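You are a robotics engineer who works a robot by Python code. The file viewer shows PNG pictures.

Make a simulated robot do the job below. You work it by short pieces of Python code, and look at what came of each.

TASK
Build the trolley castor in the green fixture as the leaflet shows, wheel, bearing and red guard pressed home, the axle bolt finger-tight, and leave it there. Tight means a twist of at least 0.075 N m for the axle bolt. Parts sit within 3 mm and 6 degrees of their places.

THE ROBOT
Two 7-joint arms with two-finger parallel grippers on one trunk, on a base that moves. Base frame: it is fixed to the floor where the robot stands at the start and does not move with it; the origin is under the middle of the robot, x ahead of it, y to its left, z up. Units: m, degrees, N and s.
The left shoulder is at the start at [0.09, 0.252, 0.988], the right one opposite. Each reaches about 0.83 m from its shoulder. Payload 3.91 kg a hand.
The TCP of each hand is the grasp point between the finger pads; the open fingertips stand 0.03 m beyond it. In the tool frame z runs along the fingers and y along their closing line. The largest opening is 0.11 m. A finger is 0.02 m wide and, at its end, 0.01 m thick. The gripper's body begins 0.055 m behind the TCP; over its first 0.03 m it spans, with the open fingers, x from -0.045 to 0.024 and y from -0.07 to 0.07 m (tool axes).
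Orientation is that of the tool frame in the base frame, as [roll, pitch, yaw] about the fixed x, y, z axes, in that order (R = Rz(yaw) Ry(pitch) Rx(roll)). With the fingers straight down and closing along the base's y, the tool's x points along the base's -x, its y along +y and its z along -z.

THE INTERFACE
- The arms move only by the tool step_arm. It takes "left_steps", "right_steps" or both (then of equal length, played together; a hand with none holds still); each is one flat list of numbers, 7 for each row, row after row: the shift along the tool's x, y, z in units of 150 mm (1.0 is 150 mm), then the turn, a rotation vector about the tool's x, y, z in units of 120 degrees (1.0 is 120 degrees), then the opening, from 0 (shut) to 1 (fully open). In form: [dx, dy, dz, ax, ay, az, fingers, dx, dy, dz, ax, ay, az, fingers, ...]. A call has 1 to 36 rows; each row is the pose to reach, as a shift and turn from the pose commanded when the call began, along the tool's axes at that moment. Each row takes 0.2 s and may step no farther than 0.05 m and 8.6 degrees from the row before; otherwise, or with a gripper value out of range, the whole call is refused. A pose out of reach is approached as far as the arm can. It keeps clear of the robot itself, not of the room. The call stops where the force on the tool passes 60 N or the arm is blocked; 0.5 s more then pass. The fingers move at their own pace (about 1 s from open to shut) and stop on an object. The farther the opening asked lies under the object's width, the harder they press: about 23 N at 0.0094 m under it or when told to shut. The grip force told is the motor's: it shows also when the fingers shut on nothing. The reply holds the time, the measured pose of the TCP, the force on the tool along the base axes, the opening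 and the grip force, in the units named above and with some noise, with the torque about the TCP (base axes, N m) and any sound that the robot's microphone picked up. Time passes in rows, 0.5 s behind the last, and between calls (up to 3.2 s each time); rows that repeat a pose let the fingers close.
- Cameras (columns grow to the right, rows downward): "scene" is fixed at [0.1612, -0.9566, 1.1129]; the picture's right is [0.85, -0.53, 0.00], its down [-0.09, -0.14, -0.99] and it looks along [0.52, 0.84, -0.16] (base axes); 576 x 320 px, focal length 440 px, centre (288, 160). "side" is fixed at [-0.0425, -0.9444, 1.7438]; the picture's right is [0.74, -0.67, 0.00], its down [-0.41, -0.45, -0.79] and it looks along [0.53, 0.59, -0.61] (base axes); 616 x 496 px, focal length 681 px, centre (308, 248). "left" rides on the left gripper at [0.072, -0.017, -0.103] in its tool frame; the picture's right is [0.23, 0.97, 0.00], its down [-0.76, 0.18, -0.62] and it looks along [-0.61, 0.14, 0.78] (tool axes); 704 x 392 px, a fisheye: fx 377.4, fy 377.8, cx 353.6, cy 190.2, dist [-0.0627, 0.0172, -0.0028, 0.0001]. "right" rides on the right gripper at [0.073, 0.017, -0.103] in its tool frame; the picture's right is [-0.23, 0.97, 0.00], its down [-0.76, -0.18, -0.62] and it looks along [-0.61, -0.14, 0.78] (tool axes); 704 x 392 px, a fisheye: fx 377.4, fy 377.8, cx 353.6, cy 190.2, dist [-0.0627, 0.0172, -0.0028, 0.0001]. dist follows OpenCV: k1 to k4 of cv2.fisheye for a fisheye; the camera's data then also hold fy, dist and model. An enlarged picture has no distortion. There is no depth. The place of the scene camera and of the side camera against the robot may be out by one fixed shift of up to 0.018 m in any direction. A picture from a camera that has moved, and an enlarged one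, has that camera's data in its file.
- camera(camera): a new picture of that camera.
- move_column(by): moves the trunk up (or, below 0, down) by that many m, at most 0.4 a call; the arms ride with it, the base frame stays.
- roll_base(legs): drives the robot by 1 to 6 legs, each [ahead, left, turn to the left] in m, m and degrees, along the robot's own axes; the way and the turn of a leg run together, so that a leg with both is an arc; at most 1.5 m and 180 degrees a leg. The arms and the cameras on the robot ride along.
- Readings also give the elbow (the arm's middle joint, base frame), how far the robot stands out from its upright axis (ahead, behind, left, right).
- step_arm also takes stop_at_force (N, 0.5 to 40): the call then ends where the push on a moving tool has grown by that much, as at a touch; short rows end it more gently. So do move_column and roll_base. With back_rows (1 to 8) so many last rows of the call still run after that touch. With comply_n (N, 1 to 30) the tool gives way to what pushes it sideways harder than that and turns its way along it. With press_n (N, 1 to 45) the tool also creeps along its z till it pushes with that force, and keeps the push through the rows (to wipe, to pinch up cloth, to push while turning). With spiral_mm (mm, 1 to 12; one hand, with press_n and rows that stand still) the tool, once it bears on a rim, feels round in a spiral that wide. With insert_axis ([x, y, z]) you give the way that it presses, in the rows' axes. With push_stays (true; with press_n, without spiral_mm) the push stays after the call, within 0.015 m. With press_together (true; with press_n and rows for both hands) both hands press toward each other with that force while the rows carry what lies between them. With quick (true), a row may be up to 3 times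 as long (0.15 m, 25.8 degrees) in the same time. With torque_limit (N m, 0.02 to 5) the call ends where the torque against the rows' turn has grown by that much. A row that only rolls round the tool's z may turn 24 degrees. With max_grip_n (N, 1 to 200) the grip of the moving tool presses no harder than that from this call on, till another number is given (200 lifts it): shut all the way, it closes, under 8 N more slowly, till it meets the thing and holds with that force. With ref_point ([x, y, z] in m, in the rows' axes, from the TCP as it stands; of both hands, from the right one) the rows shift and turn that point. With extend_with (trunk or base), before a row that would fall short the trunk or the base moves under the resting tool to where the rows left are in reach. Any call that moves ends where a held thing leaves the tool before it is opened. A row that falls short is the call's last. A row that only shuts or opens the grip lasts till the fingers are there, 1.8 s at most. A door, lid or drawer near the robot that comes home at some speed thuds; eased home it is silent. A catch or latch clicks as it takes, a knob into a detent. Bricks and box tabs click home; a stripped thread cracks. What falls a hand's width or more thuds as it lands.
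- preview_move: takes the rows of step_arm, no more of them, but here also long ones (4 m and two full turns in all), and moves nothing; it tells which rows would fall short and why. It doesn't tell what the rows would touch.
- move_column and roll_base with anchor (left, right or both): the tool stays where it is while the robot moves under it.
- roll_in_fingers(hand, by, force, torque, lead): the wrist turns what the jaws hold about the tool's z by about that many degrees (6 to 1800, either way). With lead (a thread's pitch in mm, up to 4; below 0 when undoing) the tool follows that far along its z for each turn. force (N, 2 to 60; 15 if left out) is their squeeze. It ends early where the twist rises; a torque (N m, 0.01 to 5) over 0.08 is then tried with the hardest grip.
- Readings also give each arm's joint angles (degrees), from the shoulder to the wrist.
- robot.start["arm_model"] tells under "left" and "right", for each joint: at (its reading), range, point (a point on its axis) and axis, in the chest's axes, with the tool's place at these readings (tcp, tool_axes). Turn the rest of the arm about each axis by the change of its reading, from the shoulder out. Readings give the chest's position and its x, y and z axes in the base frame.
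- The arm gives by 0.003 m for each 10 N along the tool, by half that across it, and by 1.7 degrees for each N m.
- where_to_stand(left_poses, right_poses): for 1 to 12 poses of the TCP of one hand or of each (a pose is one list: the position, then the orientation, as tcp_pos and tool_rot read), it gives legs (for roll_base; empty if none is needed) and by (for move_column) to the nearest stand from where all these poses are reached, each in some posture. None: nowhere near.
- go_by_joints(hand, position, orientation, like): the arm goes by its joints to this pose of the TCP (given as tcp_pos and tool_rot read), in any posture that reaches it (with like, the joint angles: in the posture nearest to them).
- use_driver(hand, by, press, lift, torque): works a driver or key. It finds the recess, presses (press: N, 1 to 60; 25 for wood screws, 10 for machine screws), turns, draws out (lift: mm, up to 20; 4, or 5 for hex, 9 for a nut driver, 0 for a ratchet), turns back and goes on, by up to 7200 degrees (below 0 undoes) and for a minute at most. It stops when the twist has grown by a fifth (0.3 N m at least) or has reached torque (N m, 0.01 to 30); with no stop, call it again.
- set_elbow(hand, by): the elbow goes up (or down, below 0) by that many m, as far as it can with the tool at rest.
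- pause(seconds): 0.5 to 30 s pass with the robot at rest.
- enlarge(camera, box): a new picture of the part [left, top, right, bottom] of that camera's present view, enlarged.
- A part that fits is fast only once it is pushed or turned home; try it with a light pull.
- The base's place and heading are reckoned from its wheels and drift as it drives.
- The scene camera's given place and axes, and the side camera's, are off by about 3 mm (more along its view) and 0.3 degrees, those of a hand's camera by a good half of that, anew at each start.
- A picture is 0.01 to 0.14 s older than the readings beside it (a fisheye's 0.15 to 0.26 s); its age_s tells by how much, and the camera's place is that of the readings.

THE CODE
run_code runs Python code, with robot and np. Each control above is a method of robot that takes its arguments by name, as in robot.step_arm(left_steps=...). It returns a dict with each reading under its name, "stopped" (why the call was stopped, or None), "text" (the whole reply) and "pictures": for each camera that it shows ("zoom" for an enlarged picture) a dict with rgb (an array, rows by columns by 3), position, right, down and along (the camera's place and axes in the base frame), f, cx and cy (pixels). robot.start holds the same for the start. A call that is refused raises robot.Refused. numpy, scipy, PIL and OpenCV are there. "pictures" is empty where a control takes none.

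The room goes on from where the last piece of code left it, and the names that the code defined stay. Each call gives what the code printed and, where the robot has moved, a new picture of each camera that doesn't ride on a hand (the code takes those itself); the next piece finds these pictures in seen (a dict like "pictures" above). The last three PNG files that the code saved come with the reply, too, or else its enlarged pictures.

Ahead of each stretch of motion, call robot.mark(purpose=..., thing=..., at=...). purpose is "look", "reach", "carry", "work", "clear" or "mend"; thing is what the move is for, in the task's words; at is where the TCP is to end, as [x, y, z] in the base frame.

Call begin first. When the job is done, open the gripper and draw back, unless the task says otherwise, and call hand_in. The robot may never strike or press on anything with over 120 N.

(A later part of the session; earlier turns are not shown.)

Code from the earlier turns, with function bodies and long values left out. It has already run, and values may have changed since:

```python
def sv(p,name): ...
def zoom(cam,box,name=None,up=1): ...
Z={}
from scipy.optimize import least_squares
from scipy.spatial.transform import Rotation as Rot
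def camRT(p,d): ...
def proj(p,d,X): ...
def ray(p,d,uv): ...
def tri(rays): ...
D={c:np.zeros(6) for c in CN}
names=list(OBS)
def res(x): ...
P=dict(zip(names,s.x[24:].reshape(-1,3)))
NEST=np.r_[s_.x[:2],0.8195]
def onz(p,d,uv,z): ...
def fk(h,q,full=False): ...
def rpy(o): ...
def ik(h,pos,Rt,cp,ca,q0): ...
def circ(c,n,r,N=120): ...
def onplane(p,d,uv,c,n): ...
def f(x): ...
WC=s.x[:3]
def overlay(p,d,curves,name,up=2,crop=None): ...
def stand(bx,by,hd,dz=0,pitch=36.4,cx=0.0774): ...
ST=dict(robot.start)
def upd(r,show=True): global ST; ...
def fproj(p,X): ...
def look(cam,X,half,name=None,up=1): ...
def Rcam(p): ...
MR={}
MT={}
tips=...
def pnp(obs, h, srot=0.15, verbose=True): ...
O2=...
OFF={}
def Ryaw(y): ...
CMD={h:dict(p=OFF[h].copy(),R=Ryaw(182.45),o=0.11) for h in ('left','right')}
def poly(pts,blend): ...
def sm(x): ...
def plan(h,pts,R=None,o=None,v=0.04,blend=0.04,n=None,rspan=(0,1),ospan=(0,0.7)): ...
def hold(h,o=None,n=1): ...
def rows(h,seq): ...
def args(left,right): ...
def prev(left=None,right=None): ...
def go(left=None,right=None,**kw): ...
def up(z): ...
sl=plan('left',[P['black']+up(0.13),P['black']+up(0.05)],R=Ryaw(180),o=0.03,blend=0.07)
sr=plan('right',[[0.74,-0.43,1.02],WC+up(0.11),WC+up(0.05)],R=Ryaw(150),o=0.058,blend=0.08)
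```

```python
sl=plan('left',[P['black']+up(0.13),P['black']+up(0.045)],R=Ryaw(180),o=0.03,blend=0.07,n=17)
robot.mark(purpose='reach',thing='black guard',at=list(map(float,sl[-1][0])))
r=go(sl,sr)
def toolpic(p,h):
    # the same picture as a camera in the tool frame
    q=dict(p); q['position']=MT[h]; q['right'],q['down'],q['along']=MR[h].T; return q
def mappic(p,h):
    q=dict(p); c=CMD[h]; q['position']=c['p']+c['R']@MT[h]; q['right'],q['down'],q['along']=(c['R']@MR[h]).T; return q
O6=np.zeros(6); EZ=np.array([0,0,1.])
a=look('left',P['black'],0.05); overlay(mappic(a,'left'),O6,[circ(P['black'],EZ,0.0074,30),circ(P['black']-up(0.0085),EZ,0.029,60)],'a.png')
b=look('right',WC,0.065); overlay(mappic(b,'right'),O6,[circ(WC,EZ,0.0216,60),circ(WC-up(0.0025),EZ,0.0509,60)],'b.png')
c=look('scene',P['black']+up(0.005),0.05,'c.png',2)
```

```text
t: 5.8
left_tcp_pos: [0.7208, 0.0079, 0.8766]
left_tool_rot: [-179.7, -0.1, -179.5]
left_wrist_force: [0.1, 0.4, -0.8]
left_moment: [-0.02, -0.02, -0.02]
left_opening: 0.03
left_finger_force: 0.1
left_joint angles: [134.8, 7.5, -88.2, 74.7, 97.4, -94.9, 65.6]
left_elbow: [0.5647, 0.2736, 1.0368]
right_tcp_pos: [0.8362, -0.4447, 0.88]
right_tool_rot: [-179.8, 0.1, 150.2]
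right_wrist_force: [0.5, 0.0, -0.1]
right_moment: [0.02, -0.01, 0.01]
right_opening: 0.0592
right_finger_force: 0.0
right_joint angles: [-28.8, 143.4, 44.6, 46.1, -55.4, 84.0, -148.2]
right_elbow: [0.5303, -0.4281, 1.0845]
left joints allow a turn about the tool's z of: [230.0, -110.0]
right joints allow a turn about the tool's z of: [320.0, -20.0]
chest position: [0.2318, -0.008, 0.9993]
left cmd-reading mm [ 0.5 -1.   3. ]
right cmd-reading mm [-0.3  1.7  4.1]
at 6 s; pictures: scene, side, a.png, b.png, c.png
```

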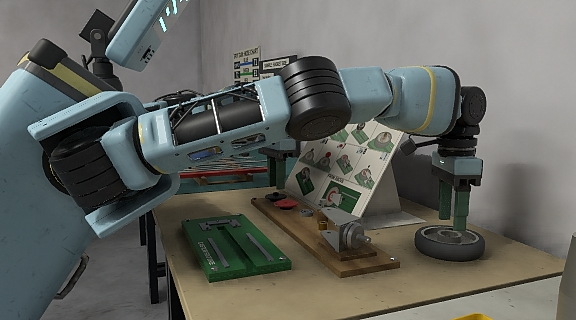

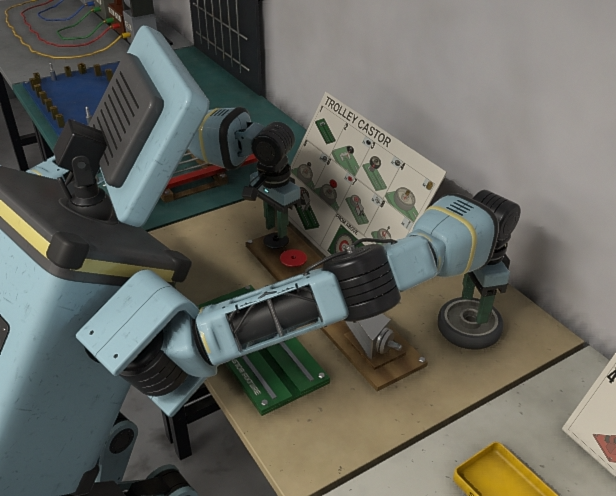

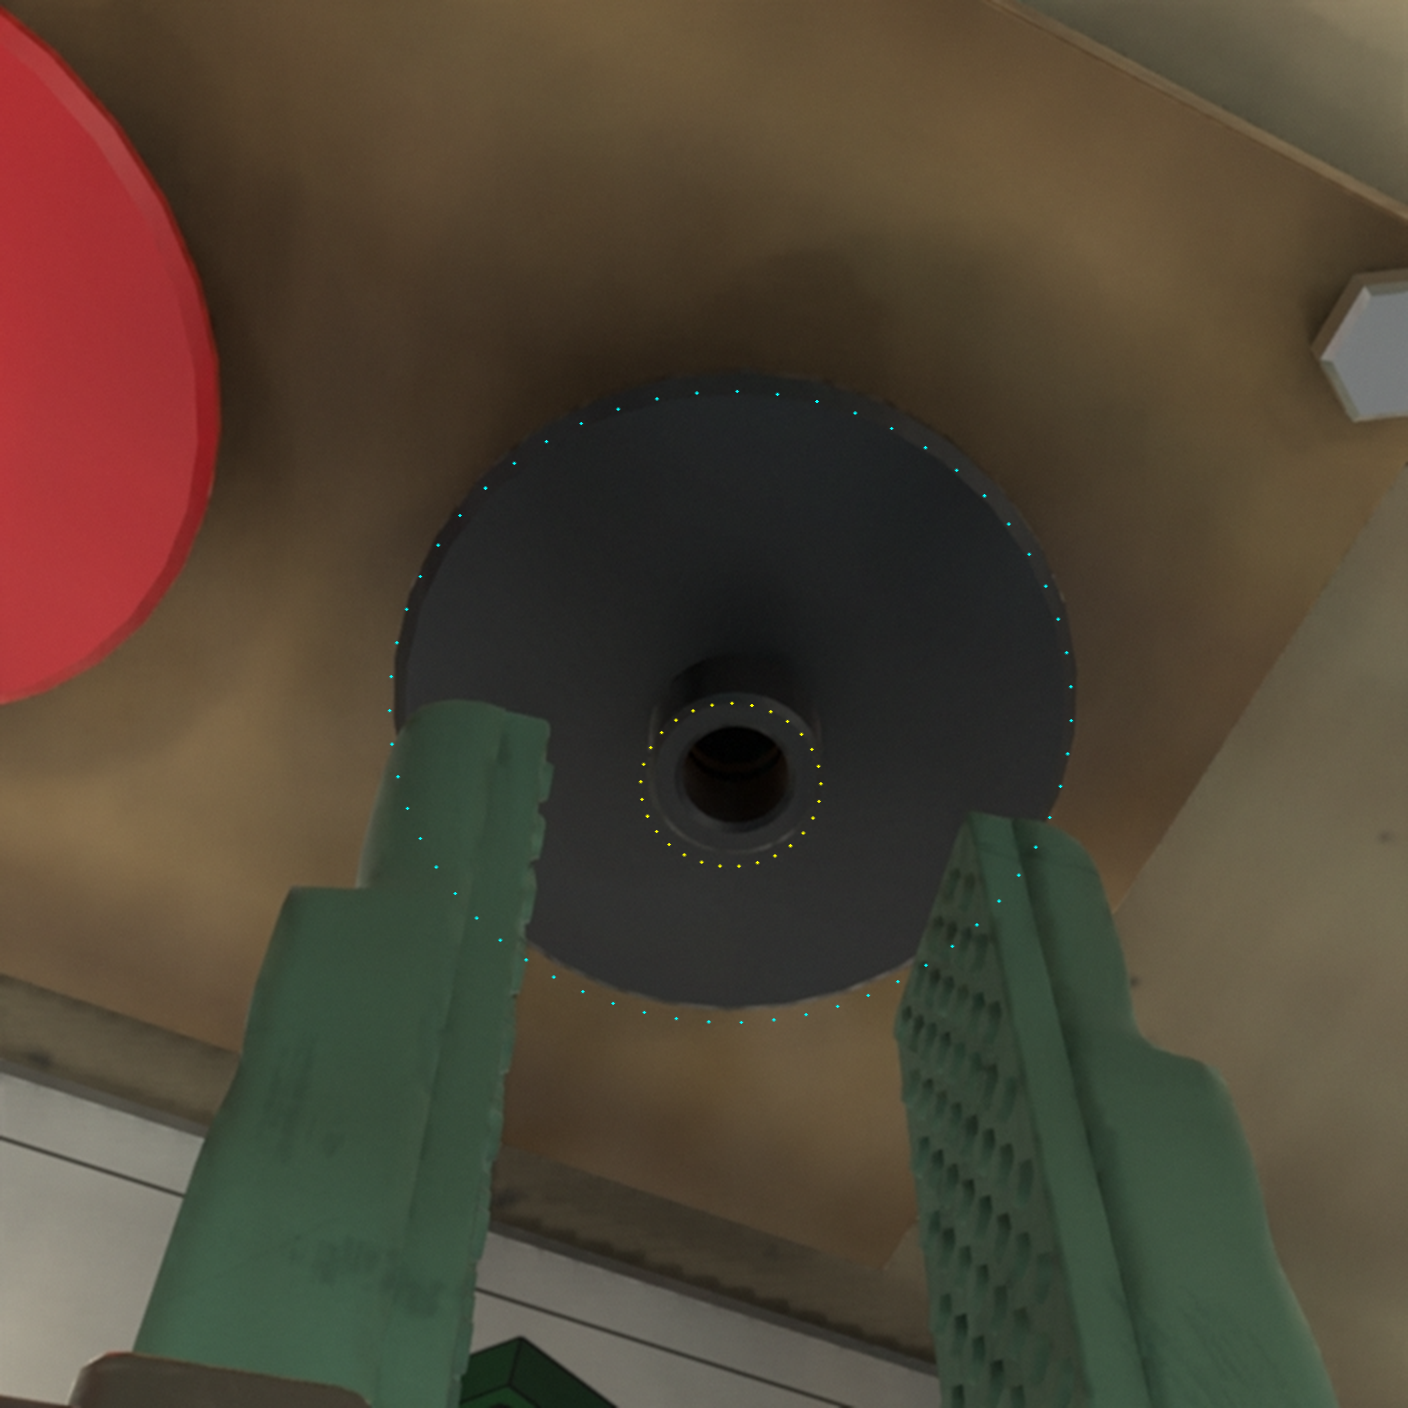

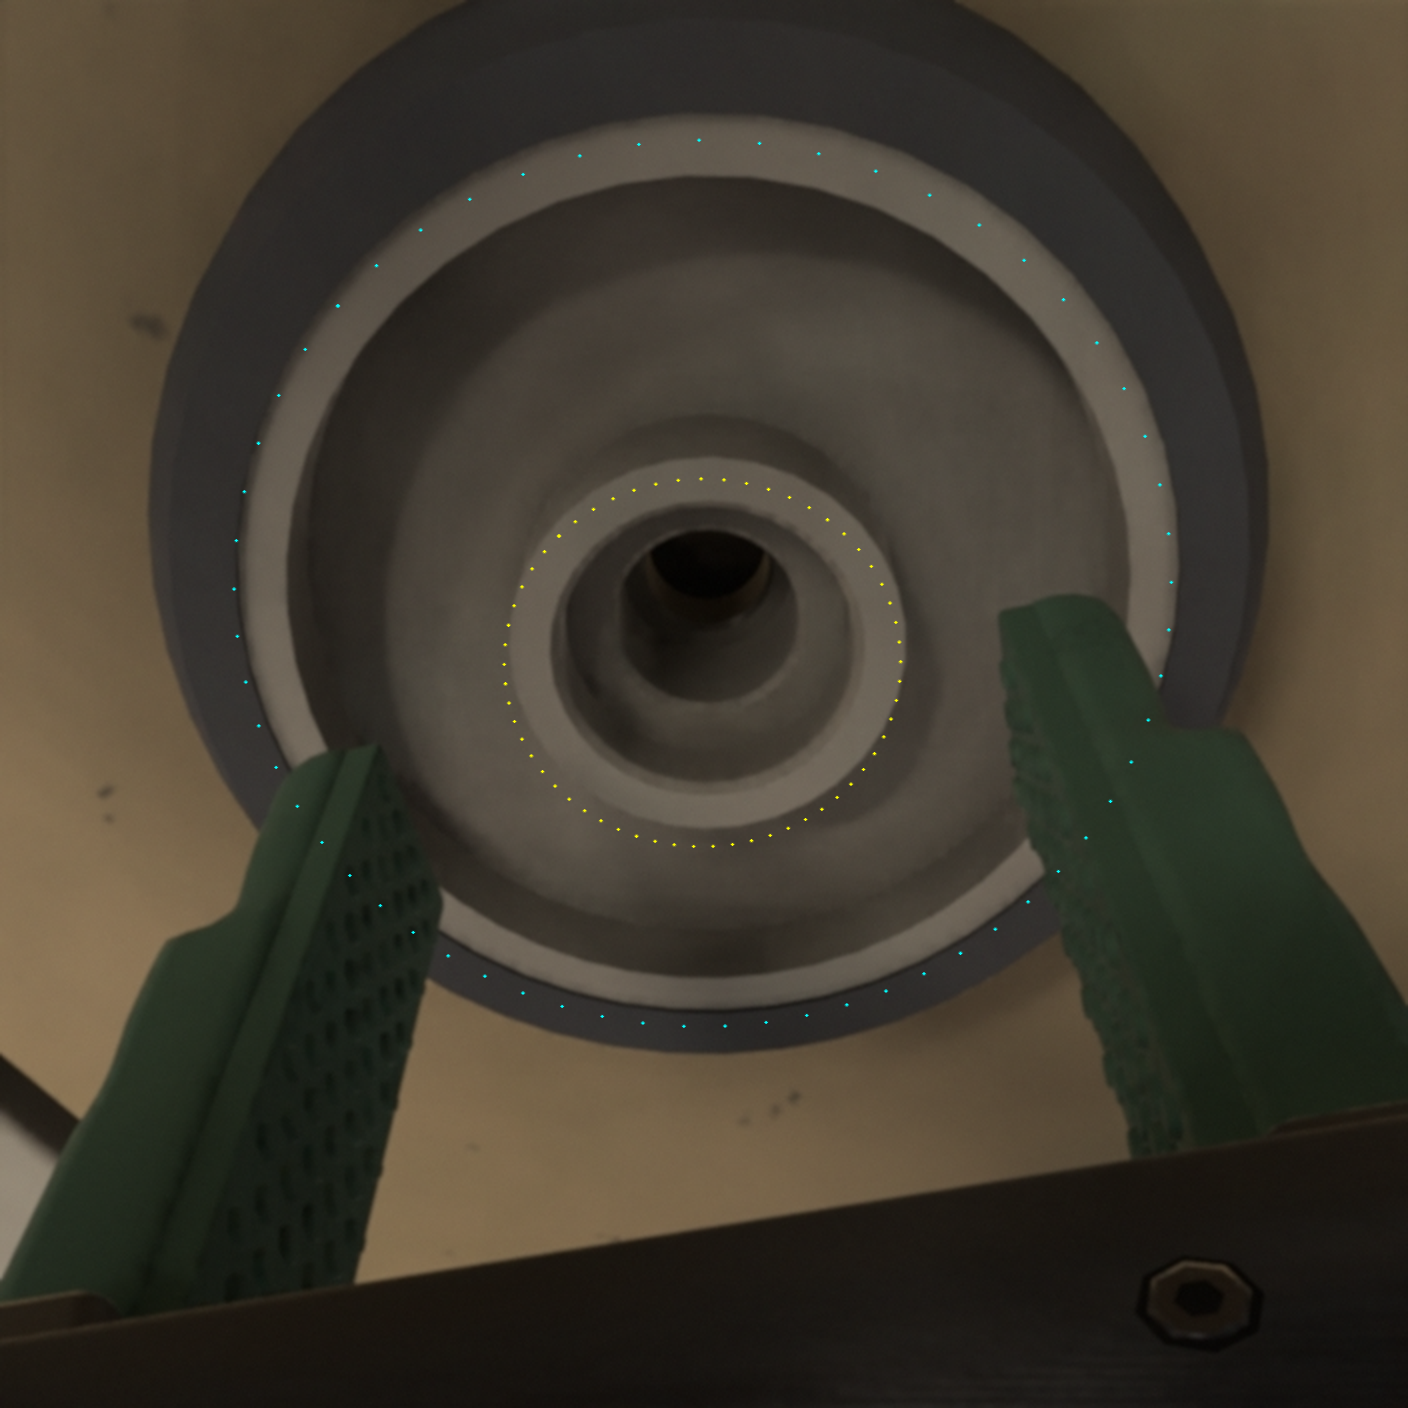

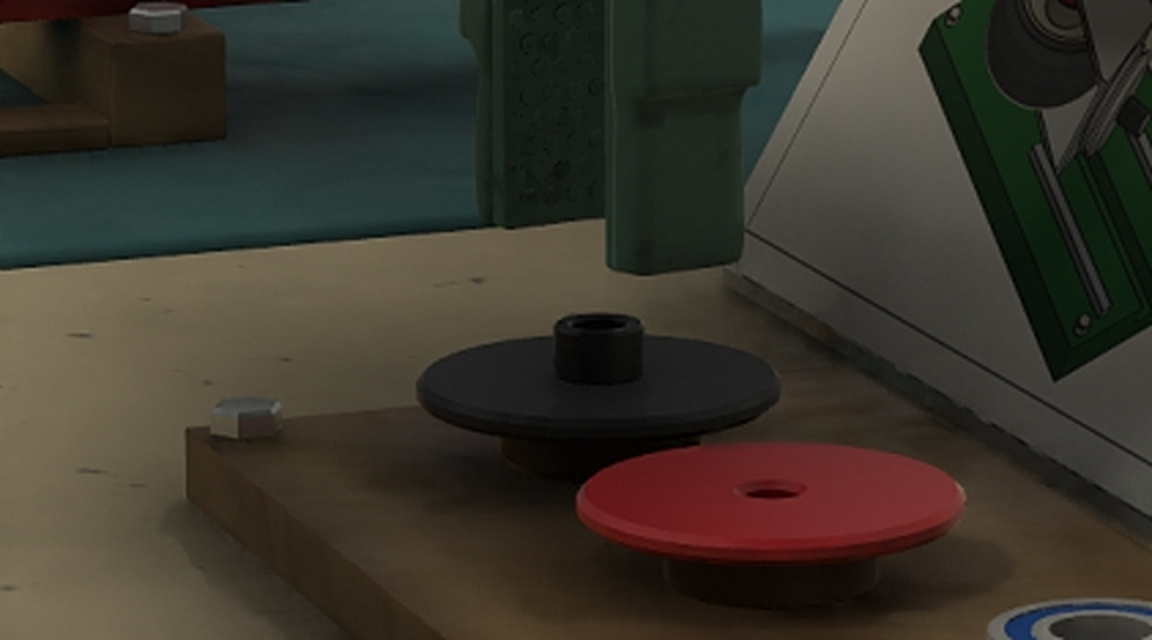

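```python
def seg(a,b,n=12): return np.linspace(np.array(a,float),np.array(b,float),n)
def fing(h,p=None,o=None):
    c=CMD[h]; p=c['p'] if p is None else p; o=ST[h+'_opening'] if o is None else o; out=[]
    for s in (1,-1):
        y=s*(o/2+0.0004)
        q=np.vstack([seg([.01,y,0.01],[.01,y,.03]),seg([.01,y,.03],[-.01,y,.03]),seg([-.01,y,.03],[-.01,y,0.01])])
        out.append(p+q@c['R'].T)
    return out
overlay(c,D['scene'],fing('left')+[circ(P['black'],EZ,0.0074,20),circ(P['black']-up(0.0085),EZ,0.029,60),circ(P['black']-up(0.0085),EZ,0.0074,20),circ(P['black']-up(0.0115),EZ,0.029,60)],'a.png')
c2=look('scene',WC+up(0.01),0.04); overlay(c2,D['scene'],fing('right')+[circ(WC,EZ,0.0216,60)],'b.png')
c3=look('side',WC+up(0.01),0.06); overlay(c3,D['side'],fing('right')+[circ(WC,EZ,0.0216,60)],'c.png');
```

```text
at 6 s; pictures: a.png, b.png, c.png
```

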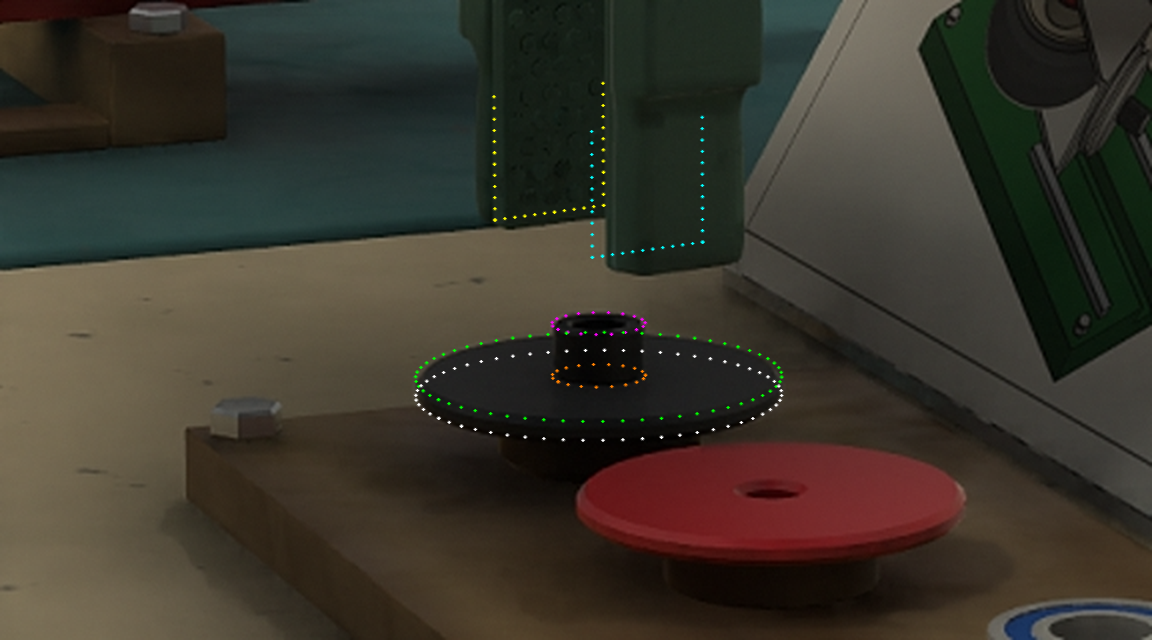

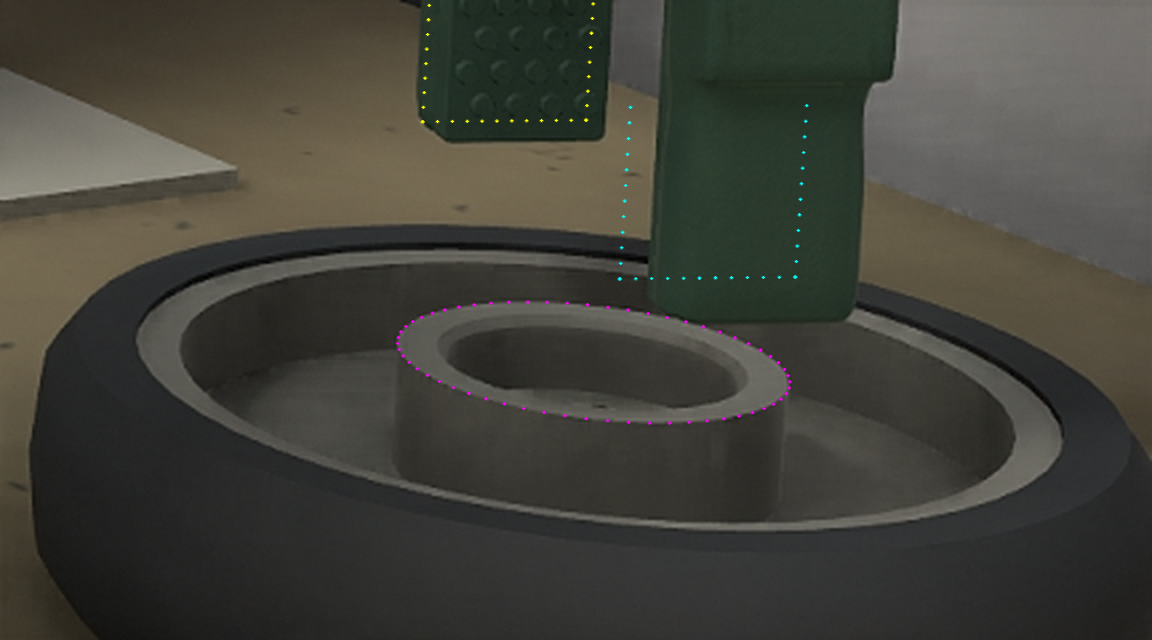

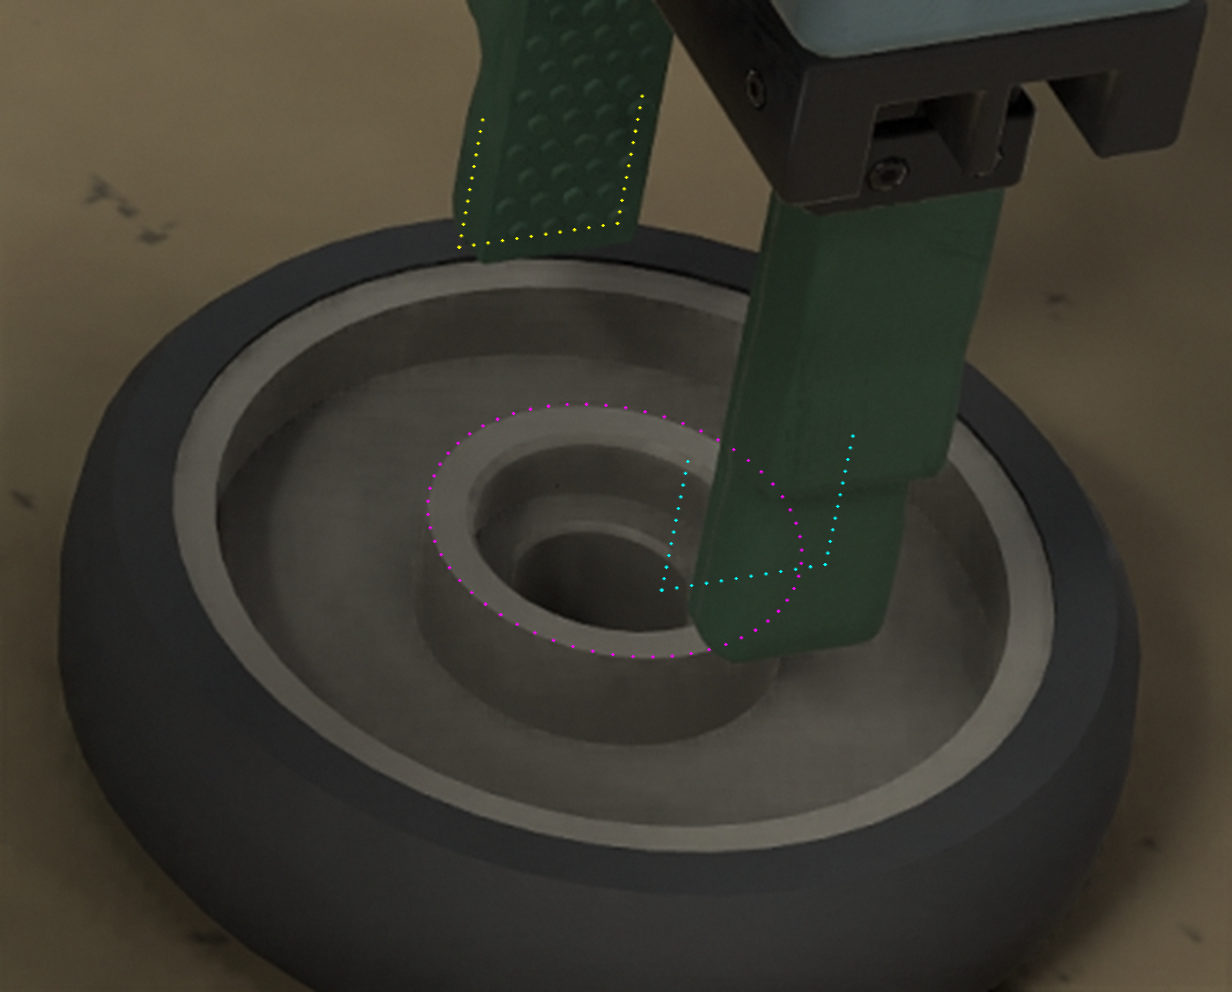

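```python
def fixpos(h,hand,fixed,apply=True):
    # hand: [(pic,X,shift px2x of the thing)], fixed: [(pic,shift px2x of the fingertips)]
    c=CMD[h]; tip=c['p']+c['R']@[0,0,0.03]
    def f(dp):
        out=[]
        for p,X,s in hand:
            q=mappic(p,h); out+=list((proj(q,O6,X-dp)[0]-proj(q,O6,X)[0])*2-s)
        for p,s in fixed:
            out+=list((proj(p,D[p['cam']],tip+dp)[0]-proj(p,D[p['cam']],tip)[0])*2-s)
        return np.r_[out,dp*200]
    s=least_squares(f,np.zeros(3),x_scale=1e-3); print(h,'actual-believed mm',(s.x*1000).round(1),'res',s.fun[:-3].round(1))
    if apply: CMD[h]['p']=c['p']+s.x
    return s.x
fixpos('left',[(a,P['black'],(4,-12))],[(c,(12,8))])
fixpos('right',[(b,WC,(5,-20))],[(c2,(21,20)),(c3,(21,17))])
tg=P['black']+up(0.03-0.0072)
robot.mark(purpose='reach',thing='black guard',at=list(map(float,tg)))
sl=plan('left',[tg],v=0.012); sl+=[(tg,sl[-1][1],0.0)]
r=go(sl)
a=look('left',P['black'],0.045); overlay(mappic(a,'left'),O6,[circ(P['black'],EZ,0.0072,30),circ(P['black']-up(0.0095),EZ,0.029,60)]+fing('left'),'a.png')
c=look('scene',P['black']+up(0.005),0.04); overlay(c,D['scene'],fing('left')+[circ(P['black']-up(0.0095),EZ,0.029,60)],'b.png');
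```

```text
left actual-believed mm [ 2.   0.1 -1.6] res [ 0.4 -0.6 -1.3  0.5]
right actual-believed mm [ 1.6 -2.3 -2. ] res [ 0.3  4.5  3.5 -1.   0.9 -1.1]
t: 7.3
left_tcp_pos: [0.7194, 0.007, 0.8571]
left_tool_rot: [-179.9, -0.1, 179.9]
left_wrist_force: [0.7, -0.4, -0.1]
left_moment: [0.03, 0.02, 0.02]
left_opening: 0.0132
left_finger_force: 22.6
left_joint angles: [132.8, 8.0, -88.9, 76.3, 95.8, -93.3, 65.9]
left_elbow: [0.567, 0.2785, 1.0247]
left joints allow a turn about the tool's z of: [230.0, -110.0]
chest position: [0.2318, -0.008, 0.9993]
left cmd-reading mm [ 1.9 -0.1  0.3]
at 7 s; pictures: scene, side, a.png, b.png
```

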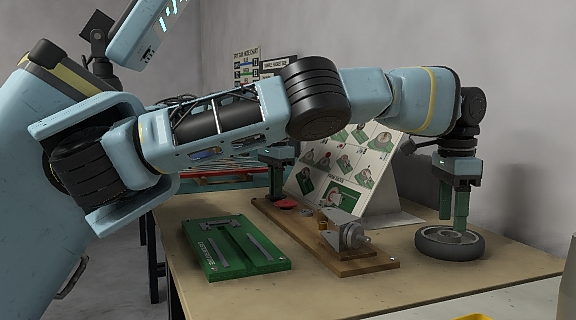

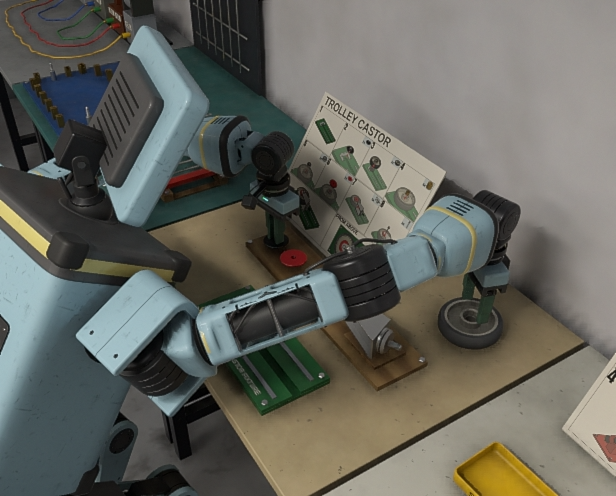

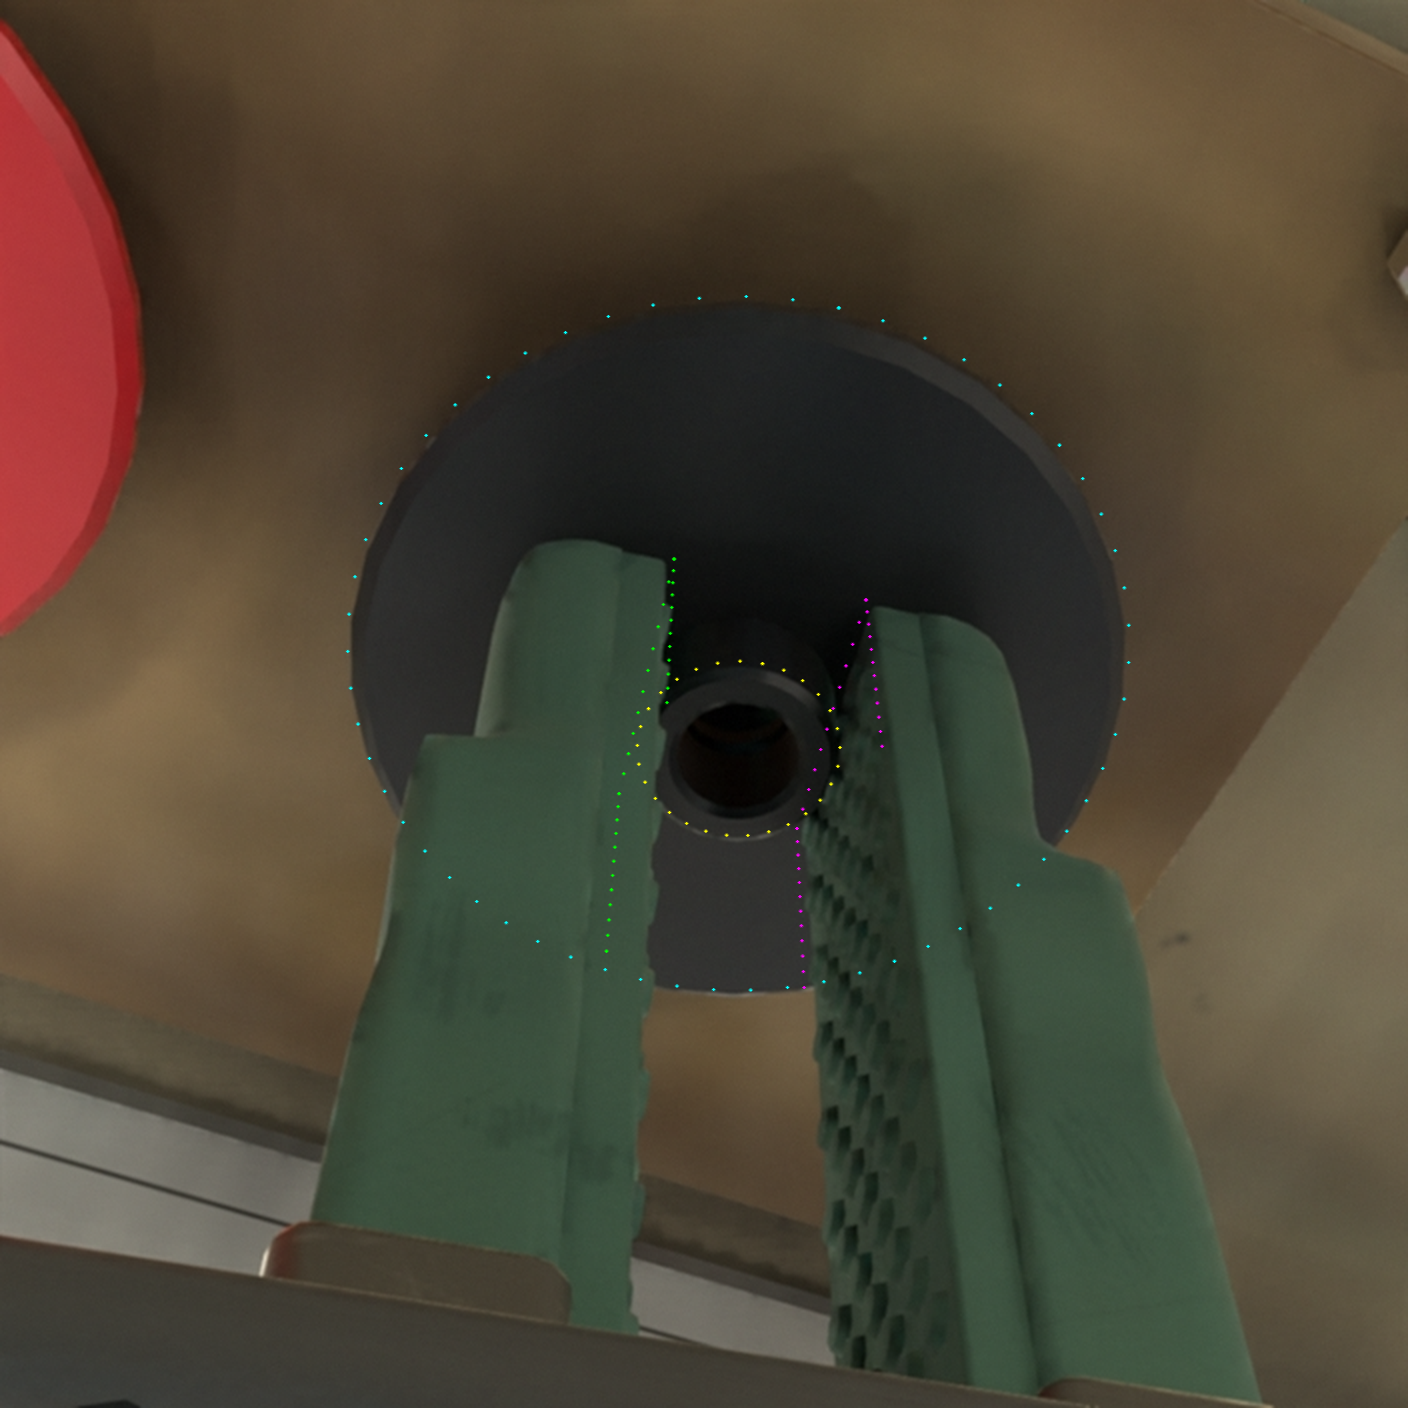

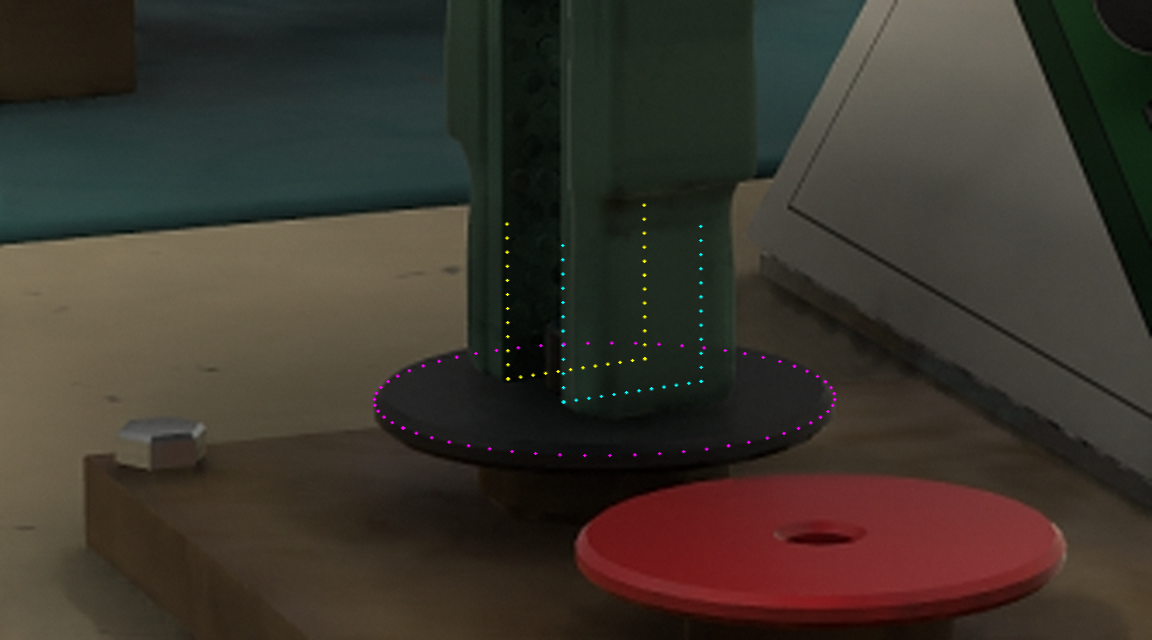

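```python
tg=np.r_[NEST[:2],0.866]
sl=plan('left',[CMD['left']['p']+up(0.05),tg+up(0.04),tg],blend=0.04)
prev(sl)
robot.mark(purpose='carry',thing='black guard',at=list(map(float,tg)))
r=go(sl)
def marks(ns): return np.array([P[n] for n in ns])
FX=[n for n in names if n[0] in 'GFB' or n in('p1','p2','p3','p4','p5')]
g=tg-up(0.0323)
a=look('left',NEST,0.062); overlay(mappic(a,'left'),O6,[marks(FX),circ(g,EZ,0.029,60)],'a.png')
c=look('scene',NEST+up(0.01),0.035); overlay(c,D['scene'],fing('left')+[circ(g,EZ,0.029,60),marks(FX)],'b.png');
def pred(p,h,ns): 
    q=mappic(p,h); print({n:tuple(np.round(proj(q,O6,P[n])[0]*2).astype(int).tolist()) for n in ns if np.all(np.abs(proj(q,O6,P[n])[0]-352)<352)})
pred(a,'left',FX)
```

```text
every row is in reach
t: 10.1
left_tcp_pos: [0.5059, -0.1334, 0.865]
left_tool_rot: [-180.0, 0.0, 180.0]
left_wrist_force: [-0.7, 0.0, 0.6]
left_moment: [-0.04, 0.01, -0.02]
left_opening: 0.0133
left_finger_force: 23.3
left_joint angles: [137.2, -9.9, -87.3, 97.2, 100.8, -89.4, 104.9]
left_elbow: [0.5565, 0.1701, 1.0534]
left joints allow a turn about the tool's z of: [270.0, -10.0]
chest position: [0.2304, -0.0084, 1.0013]
left cmd-reading mm [1.8 1.3 1. ]
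{'B_FL': (1015, 1278), 'F_FL': (1028, 1326), 'G1': (763, 282), 'G2': (685, 468), 'G3': (1214, 493), 'G4': (520, 854), 'G5': (470, 973), 'G6': (832, 1097), 'G7': (1163, 677), 'G8': (946, 1006), 'G9': (976, 602), 'G10': (781, 947), 'F_gN': (805, 666), 'F_gF': (740, 793), 'p1': (742, 409), 'p2': (1004, 581), 'p3': (988, 849), 'p4': (769, 991), 'p5': (512, 938)}
at 10 s; pictures: scene, side, a.png, b.png
```

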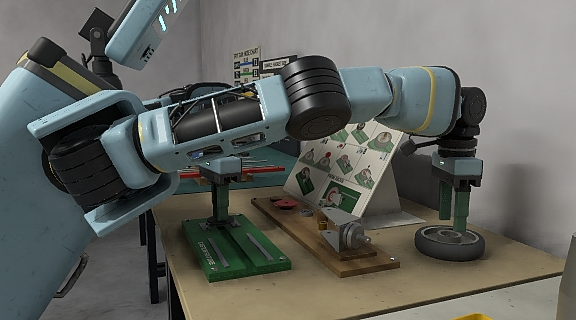

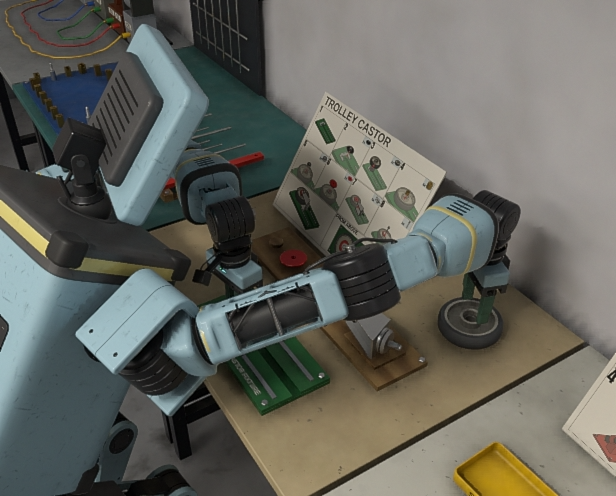

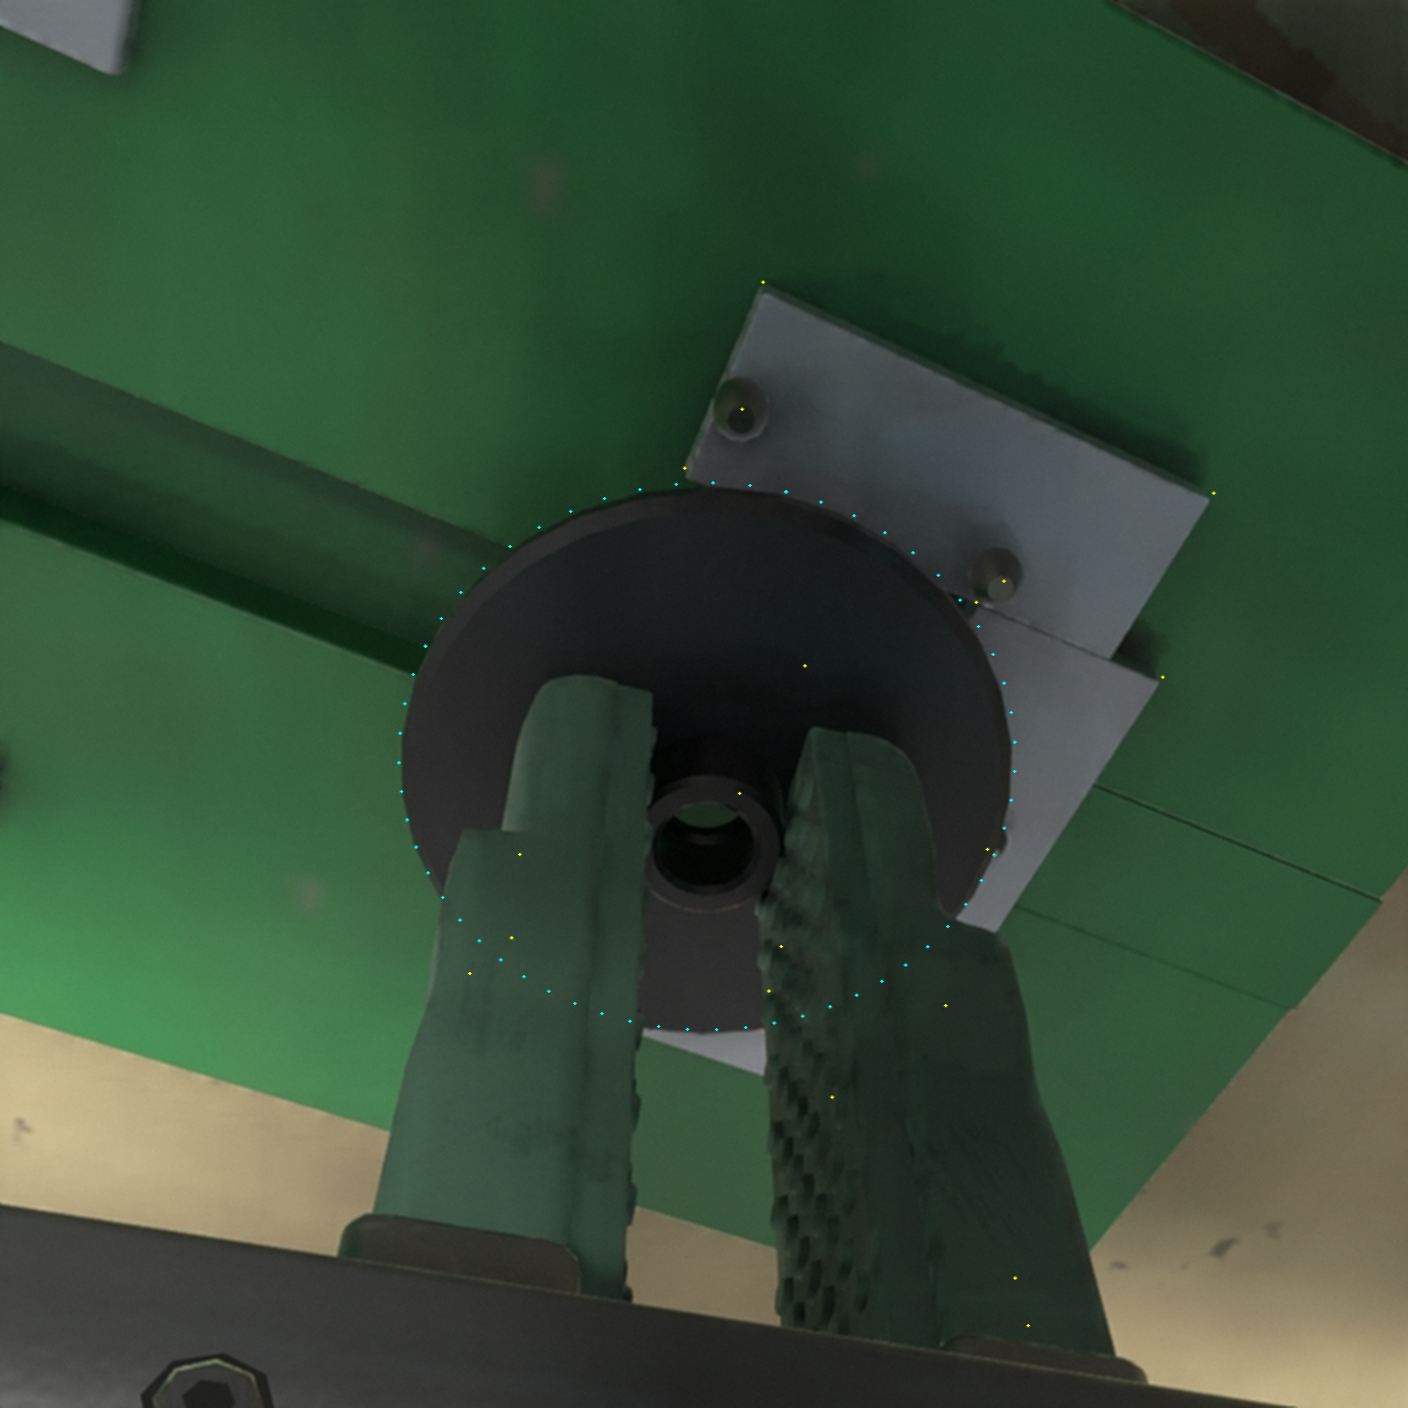

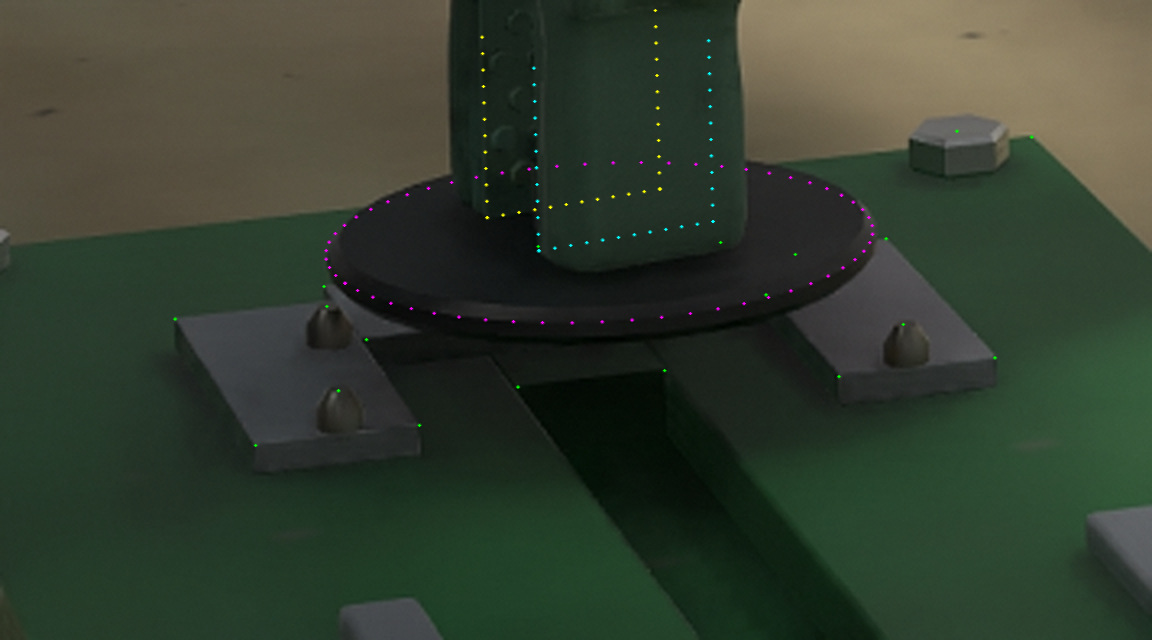

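```python
tg=np.r_[NEST[:2]+[0.0002,-0.0001],0.8540]
robot.mark(purpose='carry',thing='black guard',at=list(map(float,tg)))
R_=CMD['left']['R']
sl=[(np.r_[tg[:2],z],R_,0.0) for z in (0.8635,0.8605,0.858,0.856,0.8548,0.854)]
r=go(sl,stop_at_force=6)
g=NEST+up(0.002)
a=look('left',NEST,0.05); overlay(mappic(a,'left'),O6,[marks(FX),circ(g,EZ,0.029,60)],'a.png',1)
c=look('scene',NEST+up(0.01),0.035); overlay(c,D['scene'],fing('left')+[circ(g,EZ,0.029,60),marks(FX)],'b.png');
```

```text
t: 11.5
left_tcp_pos: [0.5056, -0.1336, 0.8545]
left_tool_rot: [-180.0, 0.0, 180.0]
left_wrist_force: [0.8, -0.3, 2.7]
left_moment: [-0.03, 0.06, 0.05]
left_opening: 0.0133
left_finger_force: 23.1
left_joint angles: [136.1, -10.0, -88.4, 97.5, 99.6, -88.6, 105.1]
left_elbow: [0.5576, 0.1719, 1.0451]
left joints allow a turn about the tool's z of: [270.0, -30.0]
chest position: [0.2304, -0.0084, 1.0013]
left cmd-reading mm [ 2.3  1.4 -0.5]
at 12 s; pictures: scene, side, a.png, b.png
```

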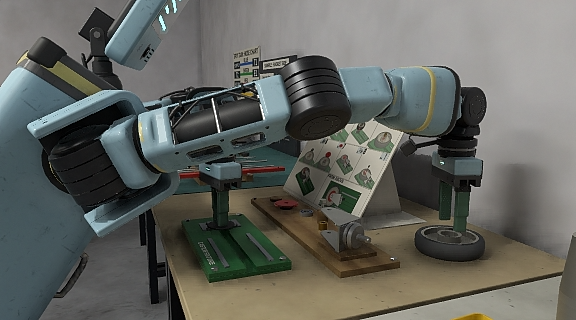

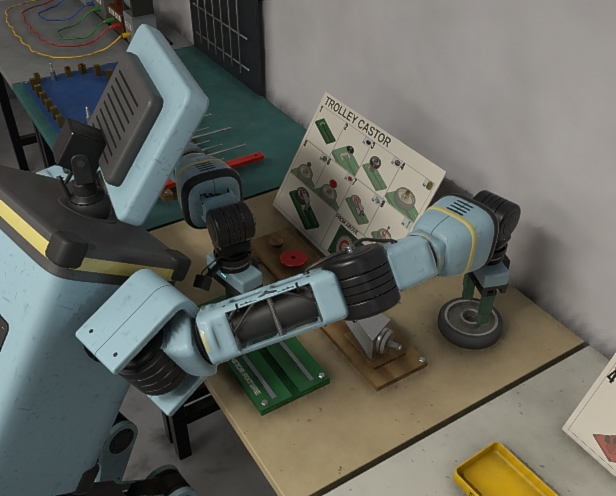

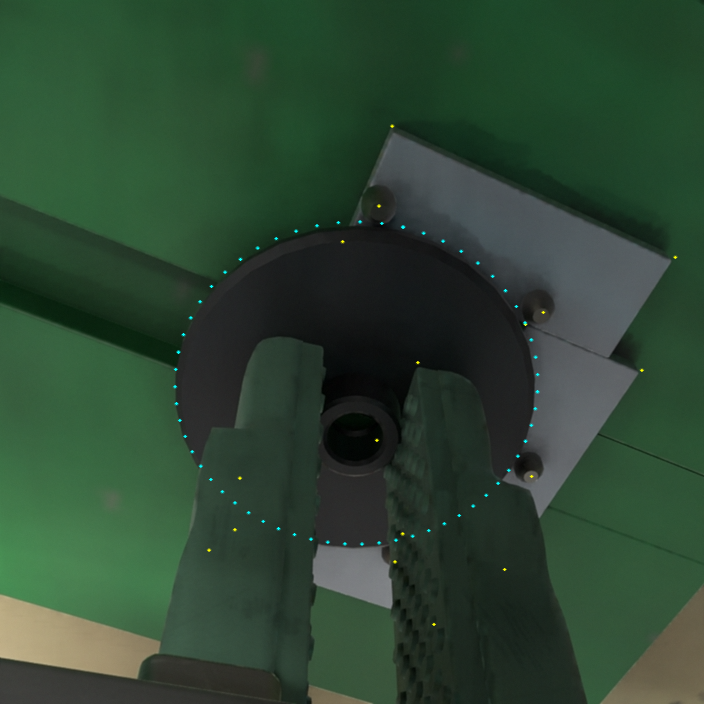

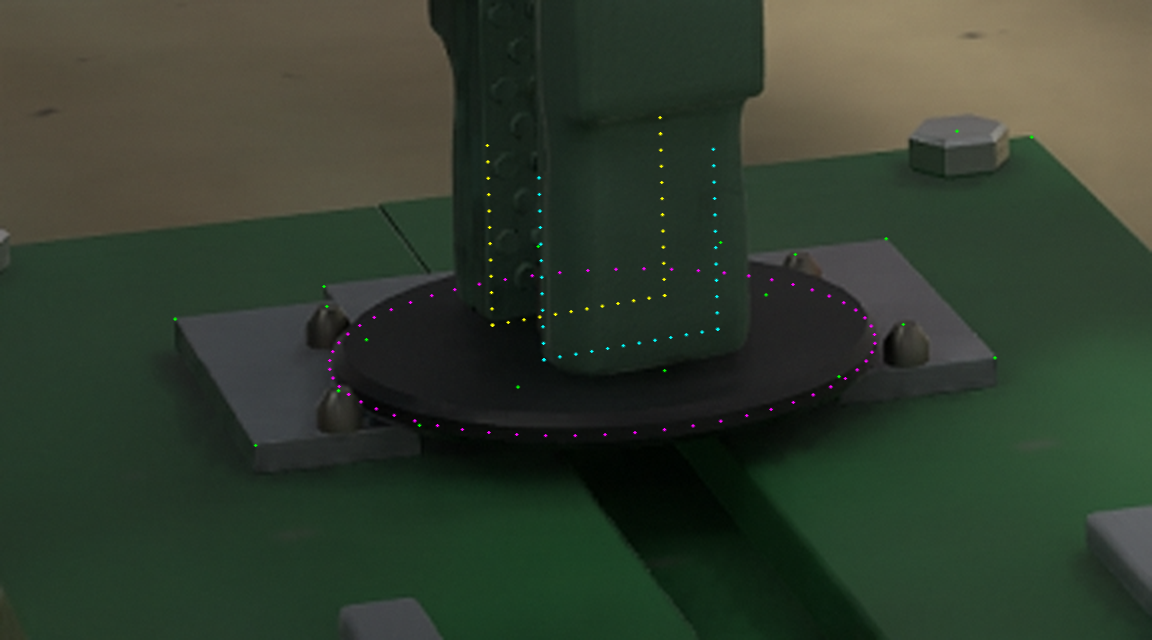

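```python
LW=np.array([0.68,0.03,0.93])
robot.mark(purpose='clear',thing='black guard',at=list(map(float,LW)))
CMD['left']['o']=0.026
sl=hold('left',0.026)+plan('left',[CMD['left']['p']+up(0.06),LW],o=0.046,blend=0.04,ospan=(0.3,0.8))
r=go(sl)
tg=WC+up(0.03-0.0124)
robot.mark(purpose='reach',thing='wheel',at=list(map(float,tg)))
sr=plan('right',[WC+up(0.036),tg],v=0.012,blend=0.005); sr+=[(tg,sr[-1][1],0.0)]
r=go(None,sr)
b=look('right',WC,0.065); overlay(mappic(b,'right'),O6,[circ(WC,EZ,0.0216,60),circ(WC-up(0.0025),EZ,0.0509,60)],'a.png')
c2=look('scene',WC+up(0.005),0.04); overlay(c2,D['scene'],fing('right')+[circ(WC,EZ,0.0216,60),circ(WC-up(0.0025),EZ,0.0509,60)],'b.png')
c=look('scene',NEST+up(0.01),0.035); overlay(c,D['scene'],[circ(NEST+up(0.0028),EZ,0.0288,60),circ(NEST+up(0.0122),EZ,0.0072,20),marks(FX)],'c.png');
```

```text
t: 14.7
left_tcp_pos: [0.6781, 0.0306, 0.9299]
left_tool_rot: [-179.7, -0.1, -179.6]
left_wrist_force: [0.0, 0.8, 0.4]
left_moment: [-0.02, -0.02, -0.02]
left_opening: 0.0466
left_finger_force: 0.2
left_joint angles: [138.8, 13.8, -83.9, 86.5, 101.7, -99.5, 72.1]
left_elbow: [0.5552, 0.3074, 1.0618]
left joints allow a turn about the tool's z of: [240.0, -100.0]
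chest position: [0.2305, -0.0084, 0.9991]
left cmd-reading mm [ 1.9 -0.6  0.1]
t: 16.7
right_tcp_pos: [0.8358, -0.4422, 0.8502]
right_tool_rot: [179.9, 0.2, 149.9]
right_wrist_force: [-0.3, -0.3, -0.2]
right_moment: [-0.03, -0.02, 0.03]
right_opening: 0.042
right_finger_force: 23.1
right_joint angles: [-30.4, 142.1, 43.9, 49.4, -55.5, 79.9, -146.5]
right_elbow: [0.5268, -0.4378, 1.0767]
right joints allow a turn about the tool's z of: [320.0, -20.0]
chest position: [0.2304, -0.0084, 0.9991]
right cmd-reading mm [ 0.1 -0.8  1.5]
at 17 s; pictures: scene, side, a.png, b.png, c.png
```

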